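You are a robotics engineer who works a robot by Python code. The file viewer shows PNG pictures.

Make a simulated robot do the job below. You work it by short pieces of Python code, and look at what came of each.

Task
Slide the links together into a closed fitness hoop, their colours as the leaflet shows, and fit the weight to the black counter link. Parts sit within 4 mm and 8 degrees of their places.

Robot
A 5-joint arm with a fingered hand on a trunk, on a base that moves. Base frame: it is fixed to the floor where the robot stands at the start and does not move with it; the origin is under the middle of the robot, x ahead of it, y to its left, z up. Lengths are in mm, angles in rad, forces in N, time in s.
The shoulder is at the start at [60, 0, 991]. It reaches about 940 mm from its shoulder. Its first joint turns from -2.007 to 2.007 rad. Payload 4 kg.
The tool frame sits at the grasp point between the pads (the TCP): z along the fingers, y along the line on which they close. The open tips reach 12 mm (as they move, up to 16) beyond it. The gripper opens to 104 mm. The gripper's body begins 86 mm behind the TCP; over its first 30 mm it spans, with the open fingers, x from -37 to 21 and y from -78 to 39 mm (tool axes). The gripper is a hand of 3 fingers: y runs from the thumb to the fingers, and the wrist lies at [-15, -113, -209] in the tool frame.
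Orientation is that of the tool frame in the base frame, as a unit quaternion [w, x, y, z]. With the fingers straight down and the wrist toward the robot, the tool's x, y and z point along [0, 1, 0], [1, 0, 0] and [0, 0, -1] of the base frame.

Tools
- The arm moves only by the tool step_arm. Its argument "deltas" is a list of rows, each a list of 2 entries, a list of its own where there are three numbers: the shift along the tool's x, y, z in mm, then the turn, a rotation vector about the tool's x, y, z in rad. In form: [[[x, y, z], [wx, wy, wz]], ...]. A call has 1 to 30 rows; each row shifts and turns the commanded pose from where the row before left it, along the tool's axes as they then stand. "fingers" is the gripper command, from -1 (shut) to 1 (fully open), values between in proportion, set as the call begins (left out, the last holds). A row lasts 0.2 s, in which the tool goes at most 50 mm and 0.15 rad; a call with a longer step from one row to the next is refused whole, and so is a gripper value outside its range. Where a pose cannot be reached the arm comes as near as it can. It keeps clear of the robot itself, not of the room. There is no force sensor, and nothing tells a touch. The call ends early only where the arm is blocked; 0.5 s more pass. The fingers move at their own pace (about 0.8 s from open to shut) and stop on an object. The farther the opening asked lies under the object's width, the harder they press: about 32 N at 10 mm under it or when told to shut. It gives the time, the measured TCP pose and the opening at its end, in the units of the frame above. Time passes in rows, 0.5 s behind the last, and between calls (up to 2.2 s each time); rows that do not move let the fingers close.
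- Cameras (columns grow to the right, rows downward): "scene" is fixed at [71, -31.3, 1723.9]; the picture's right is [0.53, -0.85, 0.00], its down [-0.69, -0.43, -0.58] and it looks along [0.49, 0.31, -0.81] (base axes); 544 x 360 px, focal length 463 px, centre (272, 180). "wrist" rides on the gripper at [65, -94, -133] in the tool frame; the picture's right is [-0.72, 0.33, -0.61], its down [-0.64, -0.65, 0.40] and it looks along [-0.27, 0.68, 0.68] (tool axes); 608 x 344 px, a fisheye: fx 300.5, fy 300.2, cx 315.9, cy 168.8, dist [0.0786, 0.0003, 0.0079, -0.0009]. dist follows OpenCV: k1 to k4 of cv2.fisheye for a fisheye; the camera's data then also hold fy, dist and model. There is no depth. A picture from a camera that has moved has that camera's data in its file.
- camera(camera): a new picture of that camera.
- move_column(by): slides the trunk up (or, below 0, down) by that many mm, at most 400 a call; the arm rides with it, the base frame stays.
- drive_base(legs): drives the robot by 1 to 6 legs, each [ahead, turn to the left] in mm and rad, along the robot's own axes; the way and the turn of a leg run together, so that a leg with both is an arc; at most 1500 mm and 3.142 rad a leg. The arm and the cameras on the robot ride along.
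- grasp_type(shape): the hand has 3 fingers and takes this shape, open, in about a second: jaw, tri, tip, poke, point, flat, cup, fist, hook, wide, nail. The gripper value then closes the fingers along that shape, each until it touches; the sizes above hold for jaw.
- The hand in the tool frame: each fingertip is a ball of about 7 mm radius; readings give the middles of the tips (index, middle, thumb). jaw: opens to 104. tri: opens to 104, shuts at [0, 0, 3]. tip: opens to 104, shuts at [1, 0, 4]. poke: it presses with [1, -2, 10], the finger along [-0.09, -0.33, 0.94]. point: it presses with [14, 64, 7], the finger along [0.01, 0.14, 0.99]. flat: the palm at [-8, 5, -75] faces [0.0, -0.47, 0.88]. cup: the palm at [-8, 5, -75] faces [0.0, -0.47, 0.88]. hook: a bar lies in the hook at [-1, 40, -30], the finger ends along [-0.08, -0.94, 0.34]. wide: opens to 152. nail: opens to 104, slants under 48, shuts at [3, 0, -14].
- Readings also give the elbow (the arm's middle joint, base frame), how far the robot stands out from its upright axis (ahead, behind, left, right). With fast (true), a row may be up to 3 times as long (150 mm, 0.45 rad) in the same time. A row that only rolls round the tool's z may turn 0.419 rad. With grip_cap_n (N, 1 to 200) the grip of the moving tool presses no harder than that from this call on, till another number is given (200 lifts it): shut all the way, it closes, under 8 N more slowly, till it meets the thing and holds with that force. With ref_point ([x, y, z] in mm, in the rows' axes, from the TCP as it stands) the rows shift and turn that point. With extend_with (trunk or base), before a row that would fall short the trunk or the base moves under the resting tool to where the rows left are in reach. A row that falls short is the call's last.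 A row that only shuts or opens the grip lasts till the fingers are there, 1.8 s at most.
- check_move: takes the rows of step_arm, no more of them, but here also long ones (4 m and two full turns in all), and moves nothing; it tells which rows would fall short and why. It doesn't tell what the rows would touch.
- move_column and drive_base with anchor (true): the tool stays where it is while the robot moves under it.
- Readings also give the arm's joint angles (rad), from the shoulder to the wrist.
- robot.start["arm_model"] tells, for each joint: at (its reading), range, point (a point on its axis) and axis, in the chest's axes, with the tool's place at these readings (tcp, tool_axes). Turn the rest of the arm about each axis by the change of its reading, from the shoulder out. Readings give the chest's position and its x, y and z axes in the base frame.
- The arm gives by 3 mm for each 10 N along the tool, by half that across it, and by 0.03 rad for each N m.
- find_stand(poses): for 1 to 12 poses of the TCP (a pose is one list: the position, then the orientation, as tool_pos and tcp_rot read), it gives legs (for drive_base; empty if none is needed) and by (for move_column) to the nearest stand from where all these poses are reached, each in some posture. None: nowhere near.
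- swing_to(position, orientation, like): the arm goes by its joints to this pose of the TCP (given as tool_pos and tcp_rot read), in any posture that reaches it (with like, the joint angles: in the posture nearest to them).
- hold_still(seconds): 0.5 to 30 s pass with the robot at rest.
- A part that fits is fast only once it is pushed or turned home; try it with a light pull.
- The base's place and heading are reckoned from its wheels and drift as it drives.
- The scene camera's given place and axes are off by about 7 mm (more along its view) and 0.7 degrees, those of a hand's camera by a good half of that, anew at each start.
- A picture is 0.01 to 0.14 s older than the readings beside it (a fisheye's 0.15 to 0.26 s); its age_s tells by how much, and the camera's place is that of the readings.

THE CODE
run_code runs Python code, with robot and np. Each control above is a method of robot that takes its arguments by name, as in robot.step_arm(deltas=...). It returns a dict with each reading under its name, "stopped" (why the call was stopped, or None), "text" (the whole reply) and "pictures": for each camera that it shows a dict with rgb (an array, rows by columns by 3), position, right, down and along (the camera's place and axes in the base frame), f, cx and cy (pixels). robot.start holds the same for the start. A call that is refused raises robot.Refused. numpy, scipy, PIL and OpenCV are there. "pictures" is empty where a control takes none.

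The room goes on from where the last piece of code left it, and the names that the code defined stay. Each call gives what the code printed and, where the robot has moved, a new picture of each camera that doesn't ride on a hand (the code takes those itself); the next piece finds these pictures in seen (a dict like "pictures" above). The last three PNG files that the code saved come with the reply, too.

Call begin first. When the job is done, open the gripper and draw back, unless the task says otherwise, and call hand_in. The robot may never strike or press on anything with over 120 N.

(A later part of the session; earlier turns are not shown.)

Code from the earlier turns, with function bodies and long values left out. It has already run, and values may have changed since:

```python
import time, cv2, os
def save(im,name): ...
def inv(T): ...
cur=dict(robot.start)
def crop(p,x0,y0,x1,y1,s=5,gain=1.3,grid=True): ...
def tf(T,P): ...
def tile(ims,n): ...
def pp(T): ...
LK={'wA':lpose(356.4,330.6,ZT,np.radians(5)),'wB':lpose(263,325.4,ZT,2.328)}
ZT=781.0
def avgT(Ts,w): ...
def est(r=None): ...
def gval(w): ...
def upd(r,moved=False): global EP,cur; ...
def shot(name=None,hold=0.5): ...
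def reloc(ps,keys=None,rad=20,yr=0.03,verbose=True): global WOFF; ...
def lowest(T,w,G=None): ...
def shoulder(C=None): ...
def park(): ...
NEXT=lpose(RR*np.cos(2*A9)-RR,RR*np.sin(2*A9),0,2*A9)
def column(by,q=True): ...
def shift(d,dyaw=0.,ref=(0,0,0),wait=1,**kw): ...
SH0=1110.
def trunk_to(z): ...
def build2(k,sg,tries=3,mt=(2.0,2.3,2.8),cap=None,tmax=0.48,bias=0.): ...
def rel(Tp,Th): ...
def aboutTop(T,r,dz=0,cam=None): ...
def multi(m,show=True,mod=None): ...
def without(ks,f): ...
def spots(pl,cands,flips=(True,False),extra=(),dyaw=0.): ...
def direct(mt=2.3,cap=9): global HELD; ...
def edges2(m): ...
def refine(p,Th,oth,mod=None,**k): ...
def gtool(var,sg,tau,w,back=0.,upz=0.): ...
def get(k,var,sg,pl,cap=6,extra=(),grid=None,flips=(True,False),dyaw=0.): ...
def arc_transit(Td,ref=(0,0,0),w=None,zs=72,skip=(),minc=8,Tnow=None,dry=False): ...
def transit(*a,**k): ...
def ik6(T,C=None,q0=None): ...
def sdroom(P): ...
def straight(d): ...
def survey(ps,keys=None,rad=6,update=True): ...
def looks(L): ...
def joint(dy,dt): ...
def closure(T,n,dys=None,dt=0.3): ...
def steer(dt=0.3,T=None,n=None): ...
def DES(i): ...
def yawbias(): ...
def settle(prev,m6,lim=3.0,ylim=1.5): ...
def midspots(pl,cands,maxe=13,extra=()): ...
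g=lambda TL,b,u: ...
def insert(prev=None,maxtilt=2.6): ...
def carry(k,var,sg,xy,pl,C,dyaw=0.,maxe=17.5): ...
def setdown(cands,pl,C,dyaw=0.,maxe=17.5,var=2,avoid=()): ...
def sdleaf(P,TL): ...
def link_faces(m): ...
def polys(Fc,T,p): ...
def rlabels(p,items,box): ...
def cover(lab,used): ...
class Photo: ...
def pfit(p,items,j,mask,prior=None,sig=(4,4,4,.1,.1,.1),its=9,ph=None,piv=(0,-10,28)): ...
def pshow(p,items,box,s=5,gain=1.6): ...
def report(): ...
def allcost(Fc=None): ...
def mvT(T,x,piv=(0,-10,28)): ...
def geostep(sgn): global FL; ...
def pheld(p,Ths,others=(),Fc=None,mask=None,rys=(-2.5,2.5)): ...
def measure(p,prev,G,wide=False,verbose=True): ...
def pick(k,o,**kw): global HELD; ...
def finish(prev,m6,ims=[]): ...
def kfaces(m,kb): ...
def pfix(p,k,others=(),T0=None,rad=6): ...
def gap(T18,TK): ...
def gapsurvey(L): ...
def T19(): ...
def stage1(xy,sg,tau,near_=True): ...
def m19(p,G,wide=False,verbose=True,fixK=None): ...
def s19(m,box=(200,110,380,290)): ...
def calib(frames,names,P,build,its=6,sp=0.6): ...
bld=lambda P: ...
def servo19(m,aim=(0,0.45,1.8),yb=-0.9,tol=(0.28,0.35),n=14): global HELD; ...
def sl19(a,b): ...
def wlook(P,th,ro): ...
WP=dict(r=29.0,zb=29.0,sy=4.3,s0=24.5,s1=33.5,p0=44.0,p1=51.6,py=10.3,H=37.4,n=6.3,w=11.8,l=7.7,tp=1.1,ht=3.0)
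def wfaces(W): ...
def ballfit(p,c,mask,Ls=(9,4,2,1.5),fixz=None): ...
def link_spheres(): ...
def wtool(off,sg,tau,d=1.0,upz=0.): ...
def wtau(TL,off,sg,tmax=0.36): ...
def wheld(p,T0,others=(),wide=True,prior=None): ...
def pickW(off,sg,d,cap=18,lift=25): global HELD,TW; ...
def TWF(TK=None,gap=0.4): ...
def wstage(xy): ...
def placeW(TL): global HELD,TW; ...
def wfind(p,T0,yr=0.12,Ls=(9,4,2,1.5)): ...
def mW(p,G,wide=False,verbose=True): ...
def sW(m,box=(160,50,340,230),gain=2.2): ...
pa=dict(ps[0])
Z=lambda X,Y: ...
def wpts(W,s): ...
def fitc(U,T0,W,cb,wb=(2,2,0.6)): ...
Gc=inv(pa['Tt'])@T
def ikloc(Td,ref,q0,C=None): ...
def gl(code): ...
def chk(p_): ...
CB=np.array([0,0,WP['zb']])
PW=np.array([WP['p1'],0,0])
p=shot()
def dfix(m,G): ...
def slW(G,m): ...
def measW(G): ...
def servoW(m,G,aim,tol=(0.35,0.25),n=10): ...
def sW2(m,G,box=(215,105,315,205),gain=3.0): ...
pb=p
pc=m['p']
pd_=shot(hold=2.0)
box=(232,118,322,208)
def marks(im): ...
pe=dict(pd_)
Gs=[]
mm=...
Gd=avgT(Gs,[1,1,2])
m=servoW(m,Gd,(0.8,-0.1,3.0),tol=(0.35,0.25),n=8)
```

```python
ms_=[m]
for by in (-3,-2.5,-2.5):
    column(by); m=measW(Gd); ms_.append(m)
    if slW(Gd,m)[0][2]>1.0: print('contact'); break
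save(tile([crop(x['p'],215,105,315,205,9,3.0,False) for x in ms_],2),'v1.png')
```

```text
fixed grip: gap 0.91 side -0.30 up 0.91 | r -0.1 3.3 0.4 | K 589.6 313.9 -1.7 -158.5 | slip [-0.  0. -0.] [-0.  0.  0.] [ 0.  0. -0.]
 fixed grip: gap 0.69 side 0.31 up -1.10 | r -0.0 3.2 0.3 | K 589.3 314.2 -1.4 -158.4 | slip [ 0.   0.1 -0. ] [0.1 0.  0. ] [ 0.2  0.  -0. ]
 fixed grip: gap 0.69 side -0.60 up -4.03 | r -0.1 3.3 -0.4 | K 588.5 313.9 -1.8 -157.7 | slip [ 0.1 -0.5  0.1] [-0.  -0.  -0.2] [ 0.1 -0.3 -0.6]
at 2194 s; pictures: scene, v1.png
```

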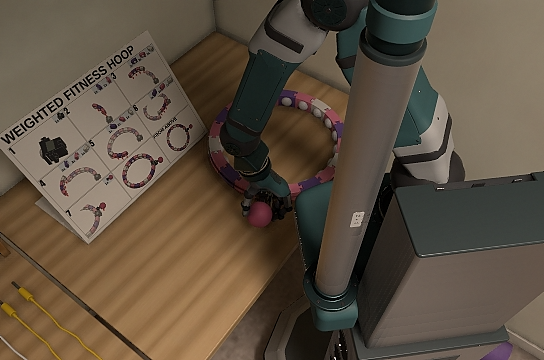

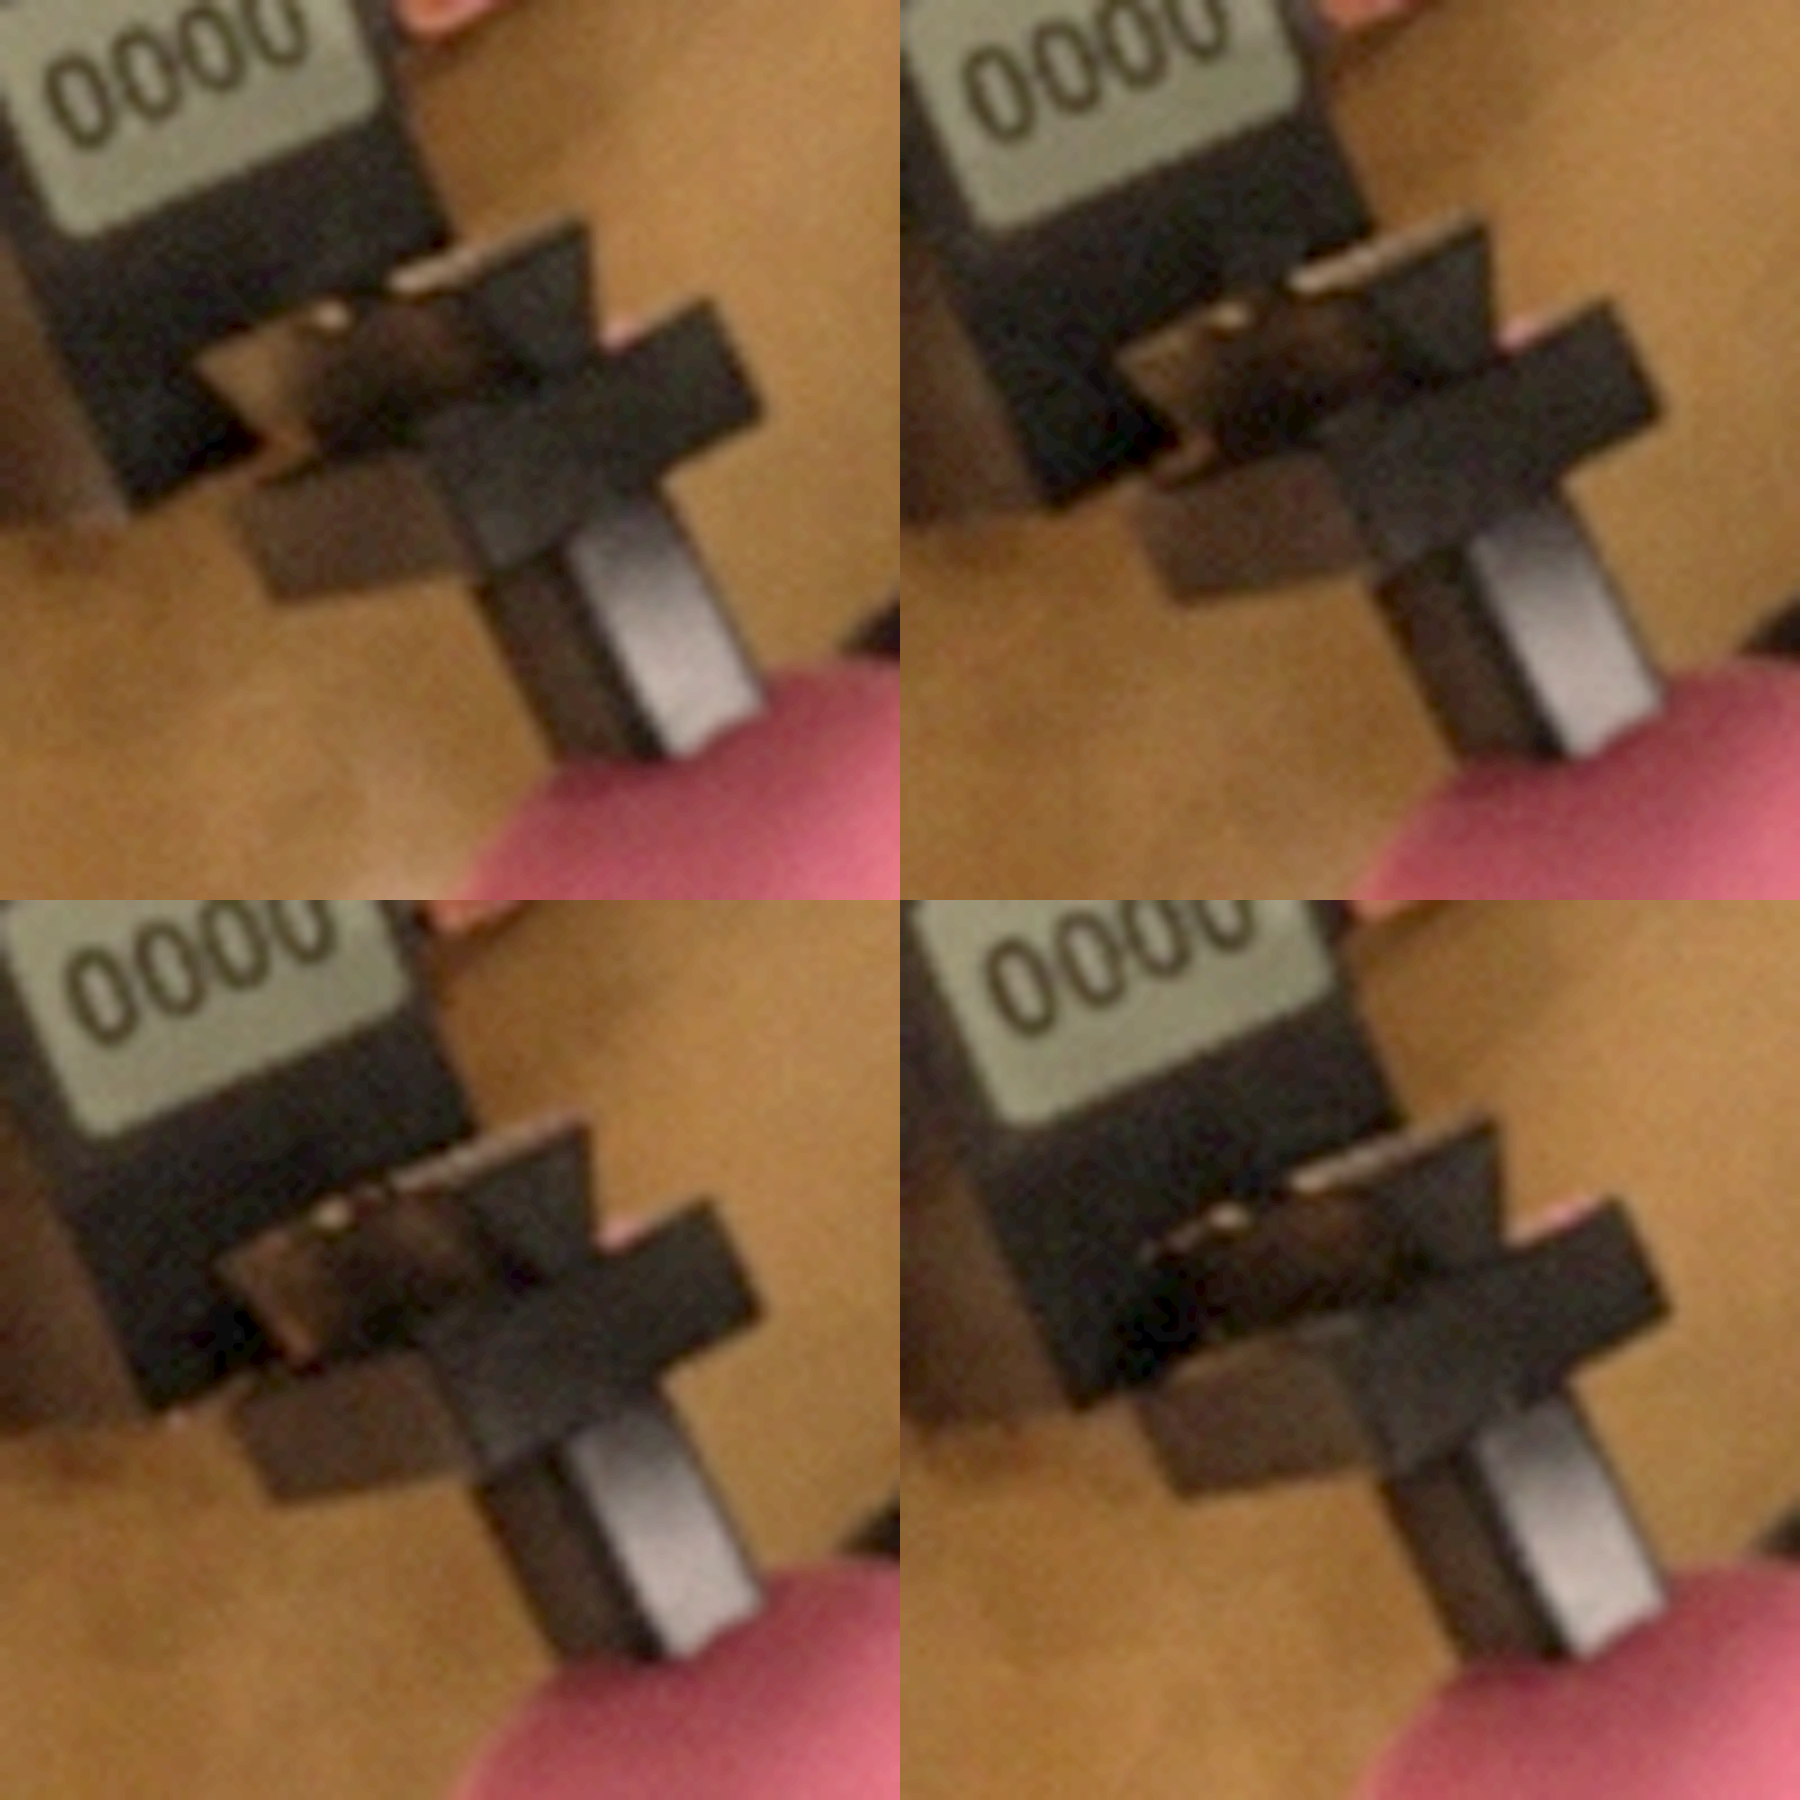

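```python
ms_=[m]
for by in (-2.5,-3.5,-4):
    column(by); m=measW(Gd); ms_.append(m)
    if slW(Gd,m)[0][2]>1.6 or abs(m['Tk'][2,3]-ZT+1.3)>2: print('contact'); break
save(tile([crop(x['p'],195,85,335,225,6,3.0,False) for x in ms_],2),'v1.png')
print(cur['fingertips'],cur['grip_width'])
```

```text
fixed grip: gap 0.71 side 0.20 up -7.30 | r -0.1 3.3 -0.3 | K 588.2 314.5 -0.8 -157.8 | slip [ 0.2 -0.3  0.3] [ 0.   0.  -0.1] [ 0.1 -0.4 -0.5]
 fixed grip: gap 0.80 side 0.25 up -11.33 | r 0.0 3.3 0.0 | K 588.2 314.3 -0.3 -158.2 | slip [ 0.1 -0.6 -0.1] [-0.   0.  -0.3] [ 0.2 -0.2 -0.8]
 fixed grip: gap 1.15 side -0.12 up -14.58 | r -0.1 3.2 0.1 | K 588.7 314.4 -0.4 -158.2 | slip [ 0.3 -0.4  0. ] [-0.  -0.  -0.5] [-0.  -0.6 -0.4]
[[8.3, 33.1, 4.2], [-9.3, 32.9, 3.4], [-0.3, -32.1, 3.4]] 47.7
at 2198 s; pictures: scene, v1.png
```

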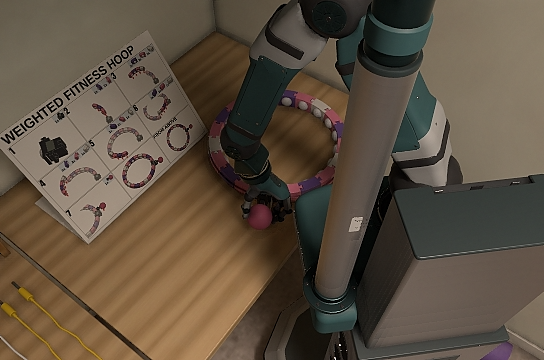

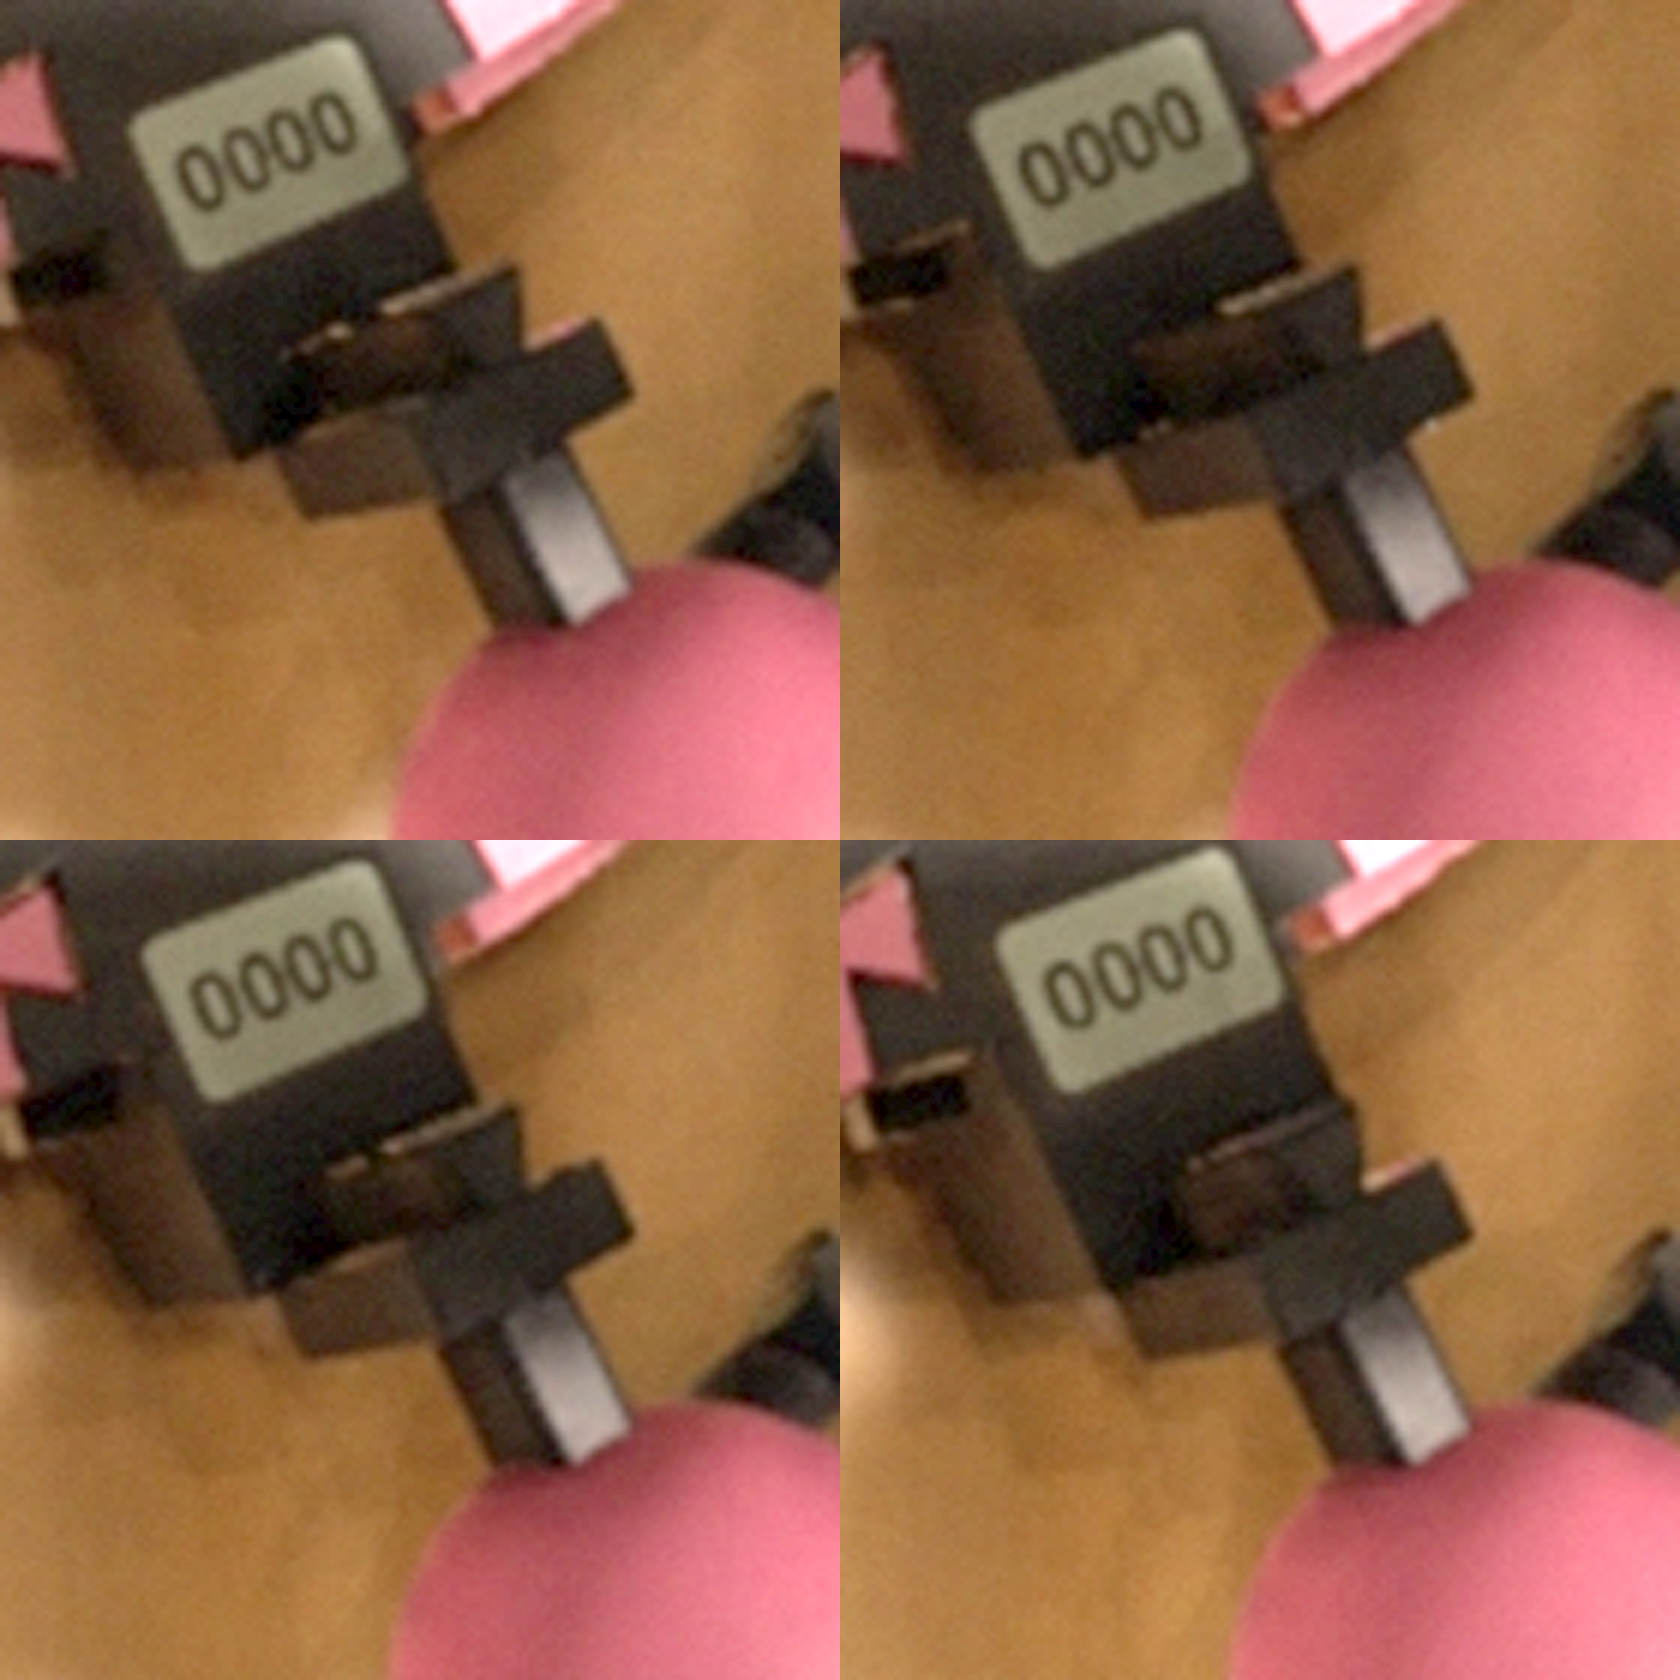

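```python
ms_=[]
for by in (-5,-5,-5,-4):
    column(by); m=measW(Gd); ms_.append(m)
    if slW(Gd,m)[0][2]>3 or abs(m['Tk'][2,3]-ZT+1.0)>2.2: print('contact'); break
save(tile([crop(x['p'],195,65,355,225,5,3.0,False) for x in ms_],2),'v1.png')
print(cur['fingertips'],cur['grip_width'],cur['tool_pos'])
```

```text
fixed grip: gap 1.12 side 0.82 up -19.60 | r -0.0 3.3 0.0 | K 587.9 314.8 -1.0 -158.1 | slip [-0.4  0.1 -0.2] [-0.6 -0.3 -0.5] [ 0.4 -0.3  0.3]
 fixed grip: gap 1.42 side 0.65 up -25.41 | r -0.1 3.2 0.3 | K 588.6 314.7 -1.0 -158.3 | slip [-0.5 -0.4 -0.3] [-0.6 -0.3 -0.5] [ 0.4 -0.3 -0.3]
 fixed grip: gap 2.03 side -0.32 up -29.69 | r 0.0 3.3 -0.6 | K 589.8 314.3 -0.3 -157.5 | slip [ 0.2 -0.6  0.4] [-0.3  0.  -0.6] [ 0.  -1.2 -0.7]
 fixed grip: gap 2.21 side -0.23 up -33.90 | r -0.0 3.2 -0.2 | K 589.9 314.7 0.1 -157.9 | slip [ 0.4 -1.   0.9] [-0.3  0.1 -0.6] [-0.2 -1.6 -1.1]
[[8.3, 33.1, 4.2], [-8.5, 31.7, 4.0], [1.0, -31.9, 3.1]] 47.7 [498.4, 291.5, 819.9]
at 2202 s; pictures: scene, v1.png
```

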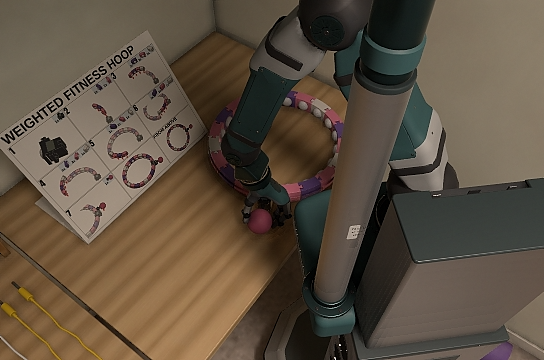

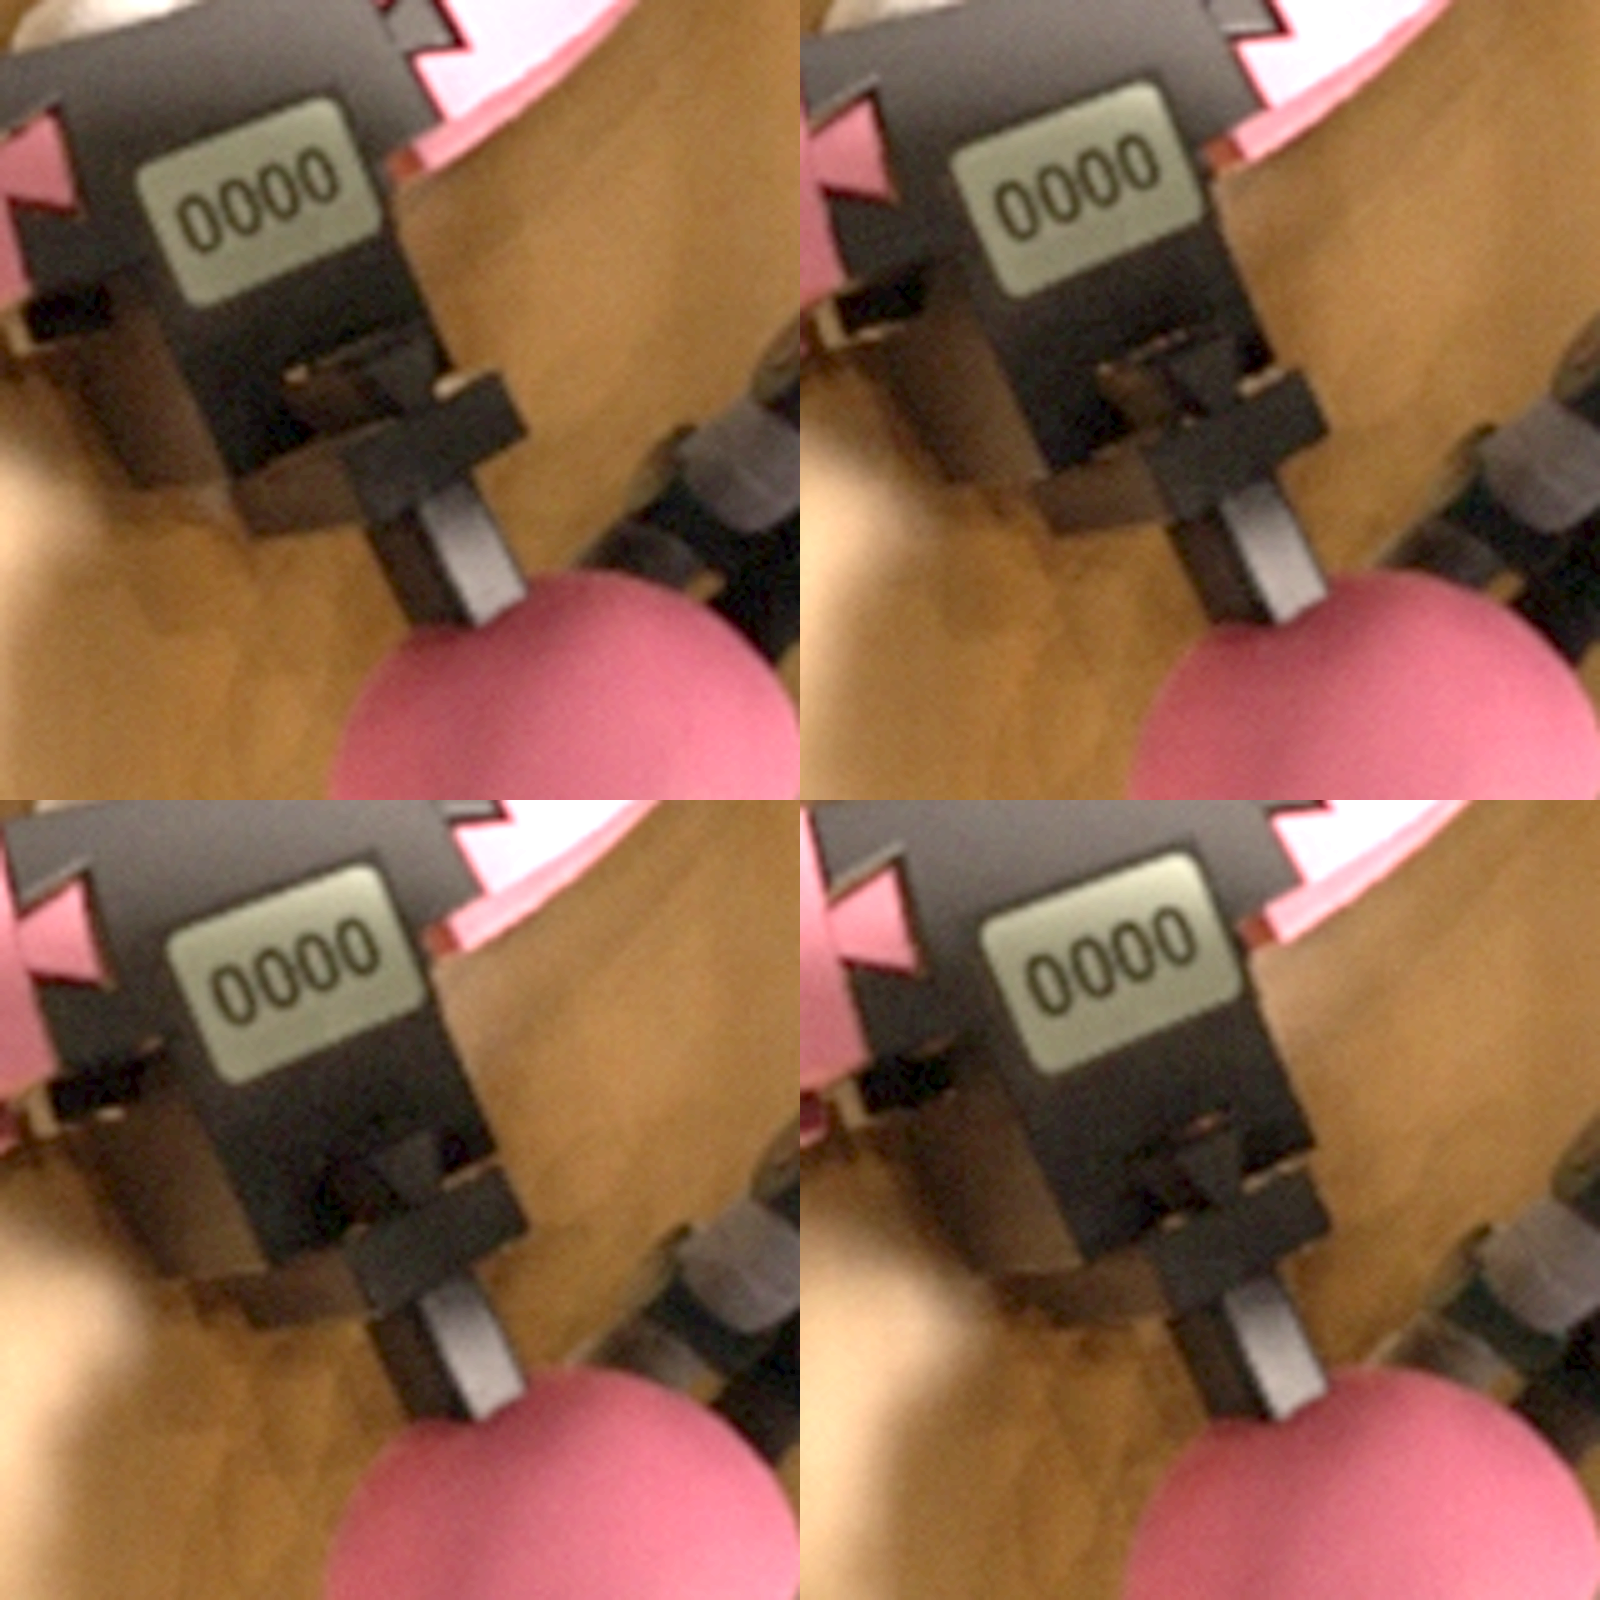

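```python
ms_=[]
print('fingers above table',round(lowest(est(),48),1),'ball bottom',(tf(m['Th'],CB)[0,2]-WP['zb']-ZT).round(1))
for by in (-3,-2):
    column(by); m=measW(Gd); ms_.append(m); print('   fingers',round(lowest(est(),48),1),'ball bottom',(tf(m['Th'],CB)[0,2]-WP['zb']-ZT).round(1),'plate bottom',(tf(m['Th'],PW)[0,2]-ZT).round(1),m['r'].round(1),cur['tool_pos'])
save(tile([sW(m,(195,55,375,235),2.6),tile([crop(x['p'],195,55,375,235,5,2.6,False) for x in ms_],2)],1),'v1.png')
print(cur['fingertips'],cur['grip_width'],cur['tool_pos'])
```

```text
fingers above table 13.8 ball bottom 6.0
 fixed grip: gap 1.94 side 0.24 up -38.32 | r -0.0 3.2 -0.1 | K 588.8 314.9 0.3 -158.1 | slip [ 0.5 -0.9  1.3] [-0.4  0.1 -0.5] [-0.3 -2.  -1. ]
   fingers 10.0 ball bottom 2.0 plate bottom 0.9 [-0.3  1.2 -1. ] [495.9, 290.4, 817.2]
 fixed grip: gap 2.16 side 0.20 up -40.05 | r -0.1 3.2 0.2 | K 589.1 314.5 -0.0 -158.3 | slip [1.6 1.2 3.3] [-0.2  0.2 -0.3] [ 2.2 -3.9 -0.1]
   fingers 7.4 ball bottom 0.0 plate bottom 0.7 [ 2.1 -0.7  0. ] [497.2, 290.5, 814.1]
[[8.3, 33.1, 4.2], [-8.5, 31.7, 4.0], [-0.4, -31.9, 2.9]] 47.7 [497.2, 290.5, 814.1]
at 2205 s; pictures: scene, v1.png
```

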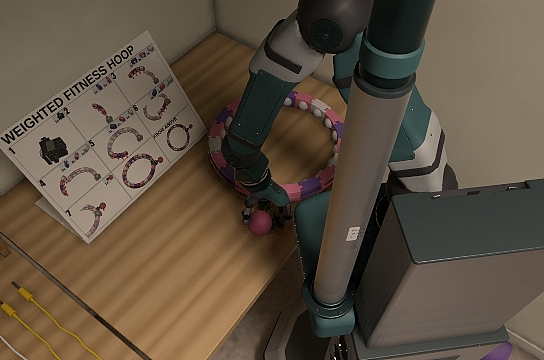

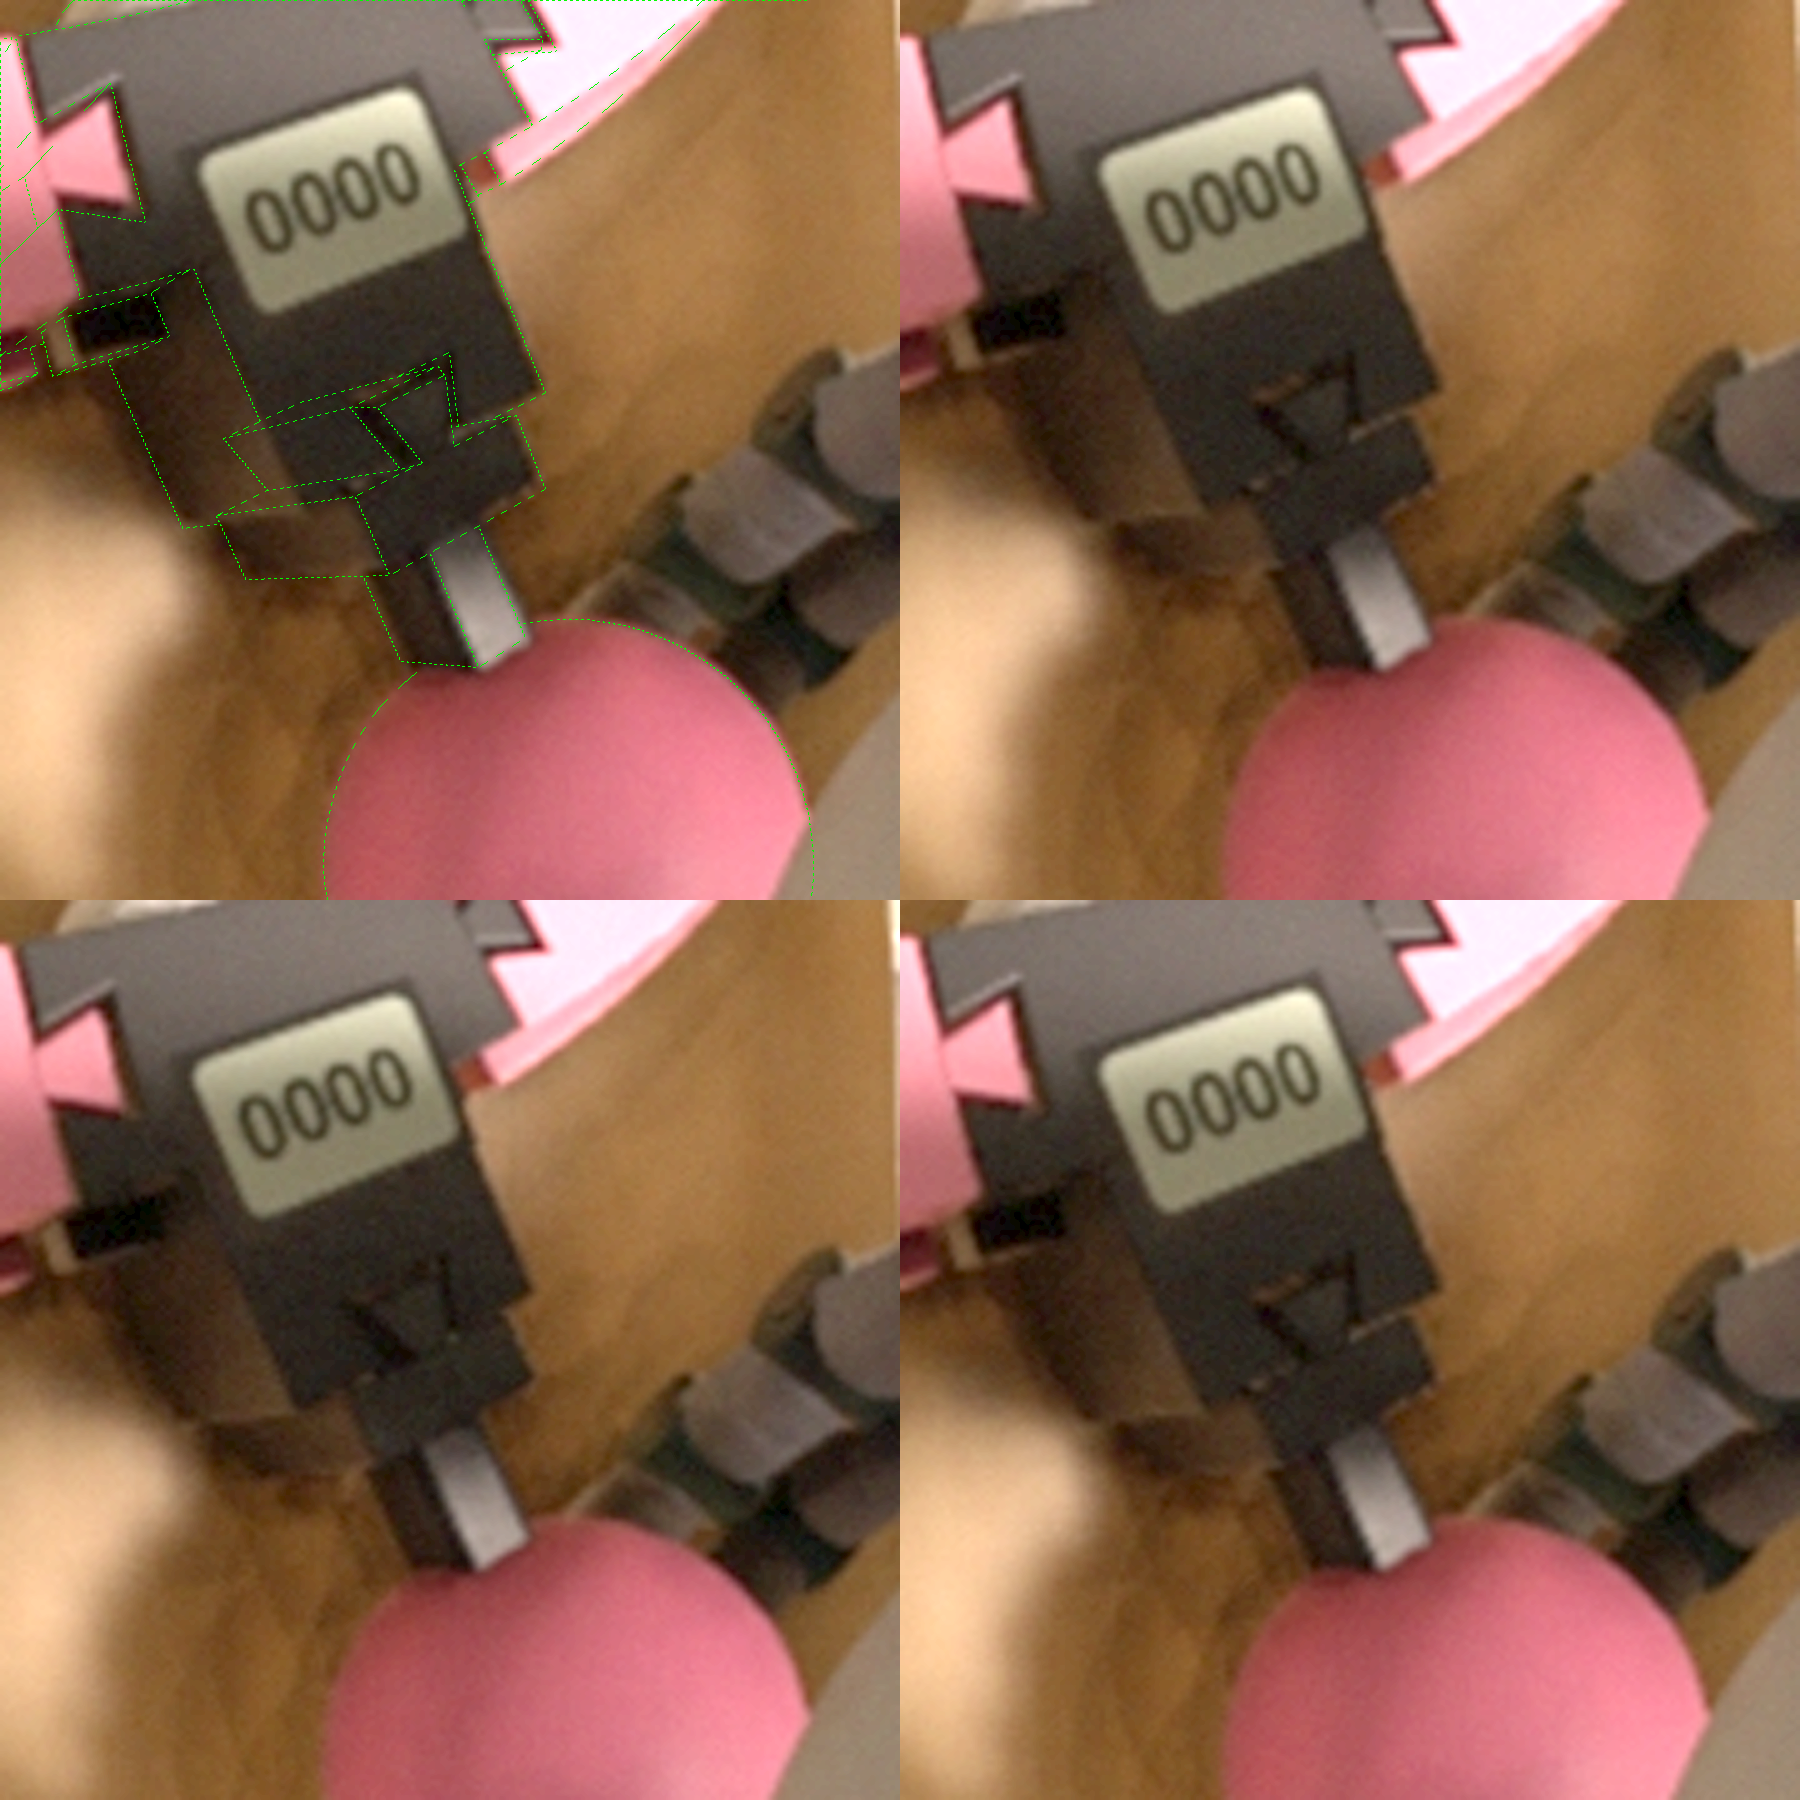

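```python
ref_=tf(Gd,CB)[0]; w_=cur['grip_width']
upd(robot.step_arm(deltas=[[[0,0,0],[0,0,0]]]*3,grip_cap_n=4))
shift([0,0,1.0],0,ref_,wait=3,fingers=gval(w_+11)); shift([0,0,3.5],0,ref_,wait=2,fingers=gval(w_+22)); HELD=None; TW=TWF()
p1_=shot(); print(cur['grip_width'],cur['fingertips'])
shift([0,0,62],0,ref_); p2_=shot()
save(tile([crop(q_,120,0,480,344,3,1.8,False) for q_ in (p1_,p2_)],2),'v1.png')
```

```text
71.3 [[9.6, 40.6, 4.4], [-9.4, 42.1, 4.0], [0.1, -41.7, 3.3]]
at 2211 s; pictures: scene
```

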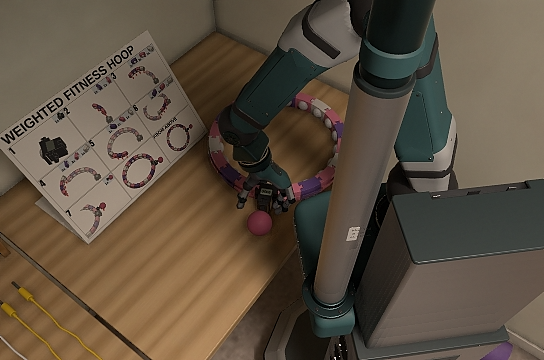

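```python
save(tile([crop(q_,150,20,430,300,3,1.8,False) for q_ in (p1_,p2_)],2),'v2.png')
print({k:pp(v) for k,v in LK.items()})
```

```text
{'wA': '[633.9 503.9 781.0 | yaw 130.7 tilt 0.0 0.0]', 'wB': '[827.3 516.6 781.0 | yaw 57.7 tilt 0.0 0.0]', 'pC': '[801.9 221.4 781.0 | yaw -68.9 tilt 0.0 0.0]', 'pB': '[602.6 463.9 781.0 | yaw 147.6 tilt 0.0 0.0]', 'vA': '[582.4 417.0 781.0 | yaw 166.9 tilt 0.0 0.0]', 'pD': '[699.9 215.1 781.0 | yaw -104.0 tilt 0.0 0.0]', 'vB': '[847.1 248.3 781.0 | yaw -49.5 tilt 0.0 0.0]', 'pE': '[863.5 482.7 781.0 | yaw 40.3 tilt 0.0 0.0]', 'vC': '[731.1 541.0 781.0 | yaw 94.6 tilt 0.0 0.0]', 'vD': '[652.6 235.3 781.0 | yaw -122.1 tilt 0.0 0.0]', 'pF': '[678.6 530.8 781.0 | yaw 111.3 tilt 0.0 0.0]', 'pH': '[880.6 287.9 781.0 | yaw -30.4 tilt 0.0 0.0]', 'pI': '[614.5 269.7 781.0 | yaw -140.3 tilt 0.0 0.0]', 'wD': '[751.0 210.3 781.0 | yaw -86.4 tilt 0.0 0.0]', 'K': '[587.5 314.3 781.0 | yaw -158.5 tilt 0.0 0.0]', 'pA': '[577.2 364.6 781.0 | yaw -176.7 tilt 0.0 0.0]', 'pG': '[904.5 389.1 781.0 | yaw 5.1 tilt 0.0 0.0]', 'wC': '[900.6 336.8 781.0 | yaw -13.4 tilt 0.0 0.0]', 'vE': '[892.0 439.8 781.0 | yaw 23.4 tilt 0.0 0.0]', 'pJ': '[781.8 537.1 781.0 | yaw 76.0 tilt 0.0 0.0]'}
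at 2211 s; pictures: v2.png
```

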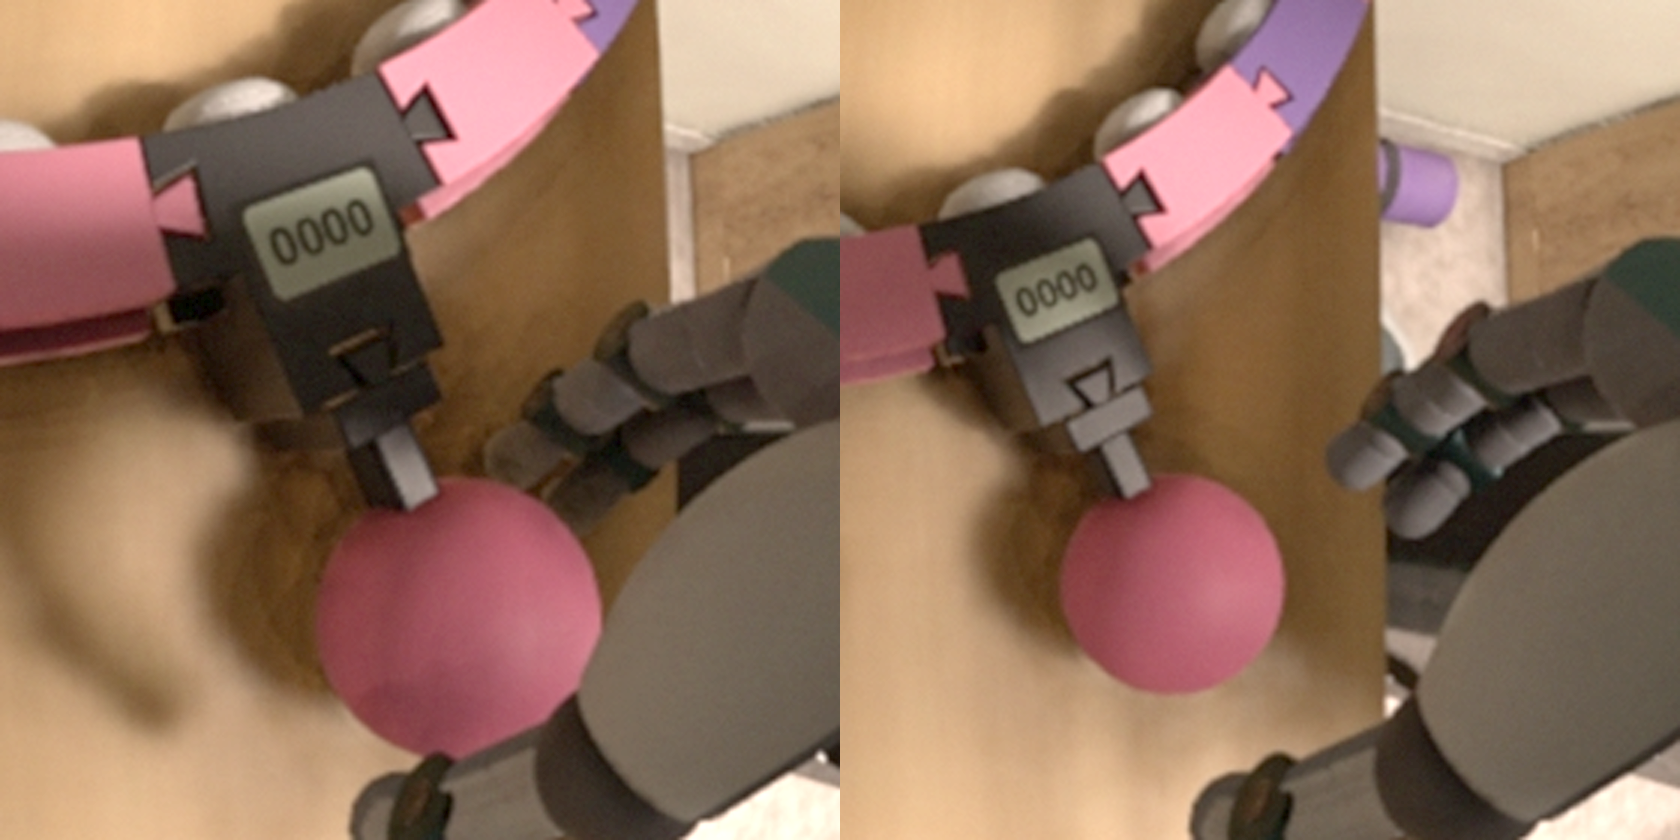

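```python
print(SH0,shoulder().round())
column(45); trunk_to(SH0)
SVF=looks([(560,320,130),(620,470,140),(760,510,140),(860,420,140),(830,270,140),(690,240,140)])
print(len(SVF))
reloc(SVF,verbose=False)
survey(SVF)
print('closing joint',pp(inv(LK['pA']@NEXT)@LK['K']))
save(tile([crop(q_,0,0,460,344,2,1.5,False) for q_ in SVF[:4]],2),'v1.png'); save(tile([crop(q_,0,0,460,344,2,1.5,False) for q_ in SVF[4:]],2),'v2.png')
```

```text
1110.0 [ 571.   -6. 1085.]
6
reloc n=47 shift [-0.4  0.3] rot -0.03 res 0.9
K 4 588.5 314.7 -158.8 moved [1.  0.4] spread 1.0 z [np.float64(0.7), np.float64(0.8), np.float64(0.1), np.float64(0.3)] 
pI 3 614.8 269.7 -140.4 moved [ 0.3 -0. ] spread 0.8 z [np.float64(0.7), np.float64(0.3), np.float64(0.2)] joint [-0.1 0.5 0.0 | yaw 0.4 tilt
vD 4 653.1 235.1 -122.5 moved [ 0.5 -0.3] spread 1.0 z [np.float64(0.8), np.float64(0.0), np.float64(0.5), np.float64(0.8)] joint [0.7 -0.3 0.0 | yaw -0.1 til
pD 2 700.3 215.1 -104.4 moved [ 0.4 -0. ] spread 0.7 z [np.float64(0.5), np.float64(0.3)] joint [-0.6 -0.4 0.0 | yaw 0.0 til
wD 2 751.2 210.5 -86.5 moved [0.2 0.2] spread 0.6 z [np.float64(0.2), np.float64(0.1)] joint [-0.3 -0.6 0.0 | yaw -0.1 ti
pC 2 801.6 221.6 -68.9 moved [-0.3  0.2] spread 1.0 z [np.float64(0.4), np.float64(0.2)] joint [0.0 -0.1 0.0 | yaw -0.3 til
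vB 2 847.3 248.8 -49.0 moved [0.2 0.5] spread 0.1 z [np.float64(0.1), np.float64(0.3)] joint [-0.3 1.5 0.0 | yaw 1.9 tilt
pH 2 880.5 288.1 -30.8 moved [-0.   0.2] spread 0.5 z [np.float64(-0.4), np.float64(0.4)] joint [0.1 -0.3 0.0 | yaw 0.1 tilt
wC 3 900.5 336.7 -13.1 moved [-0.1 -0.2] spread 0.9 z [np.float64(0.2), np.float64(0.2), np.float64(0.4)] joint [0.6 0.7 0.0 | yaw -0.3 tilt
pG 4 904.1 388.0 4.3 moved [-0.4 -1.1] spread 1.2 z [np.float64(-0.1), np.float64(0.2), np.float64(0.4), np.float64(-0.1)] joint [-0.1 -0.3 0.0 | yaw -0.6 ti
vE 3 892.0 438.5 21.5 moved [-0.1 -1.3] spread 1.2 z [np.float64(-0.3), np.float64(-0.1), np.float64(-0.5)] joint [-0.2 0.2 0.0 | yaw -0.8 til
pE 2 866.0 483.3 39.6 moved [2.5 0.7] spread 0.4 z [np.float64(0.0), np.float64(0.2)] joint [0.4 0.0 0.0 | yaw 0.1 tilt 
wB 2 827.9 517.6 57.5 moved [0.5 1. ] spread 0.4 z [np.float64(0.1), np.float64(-0.0)] joint [0.4 -0.6 0.0 | yaw -0.1 til
pJ 2 780.8 538.1 76.5 moved [-1.  1.] spread 0.5 z [np.float64(0.2), np.float64(0.4)] joint [-0.0 -0.5 0.0 | yaw 1.1 til
vC 2 728.3 542.3 94.7 moved [-2.8  1.2] spread 0.1 z [np.float64(-0.1), np.float64(-0.5)] joint [0.2 0.9 0.0 | yaw 0.1 tilt 
pF 3 678.4 530.6 112.2 moved [-0.2 -0.2] spread 0.5 z [np.float64(0.1), np.float64(-0.1), np.float64(-0.2)] joint [0.3 -0.6 0.0 | yaw -0.4 til
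wA 4 634.4 503.8 130.6 moved [ 0.5 -0.1] spread 0.9 z [np.float64(0.4), np.float64(-0.1), np.float64(-0.3), np.float64(-0.2)] joint [-0.2 -0.3 0.0 | yaw 0.4 til
pB 3 601.7 464.3 149.4 moved [-1.   0.4] spread 0.9 z [np.float64(-0.4), np.float64(0.1), np.float64(0.1)] joint [-0.7 -0.4 0.0 | yaw 0.8 til
vA 3 582.1 416.5 165.5 moved [-0.3 -0.5] spread 1.0 z [np.float64(-0.5), np.float64(0.0), np.float64(-0.2)] joint [0.6 -0.2 0.0 | yaw -2.0 til
pA 3 576.9 364.7 -176.2 moved [-0.2  0.1] spread 0.7 z [np.float64(0.7), np.float64(-0.5), np.float64(-0.2)] joint [0.2 0.3 0.0 | yaw 0.3 tilt 
closing joint [-0.3 -0.5 0.0 | yaw -0.6 tilt 0.0 0.0]
at 2227 s; pictures: scene, v1.png, v2.png
```

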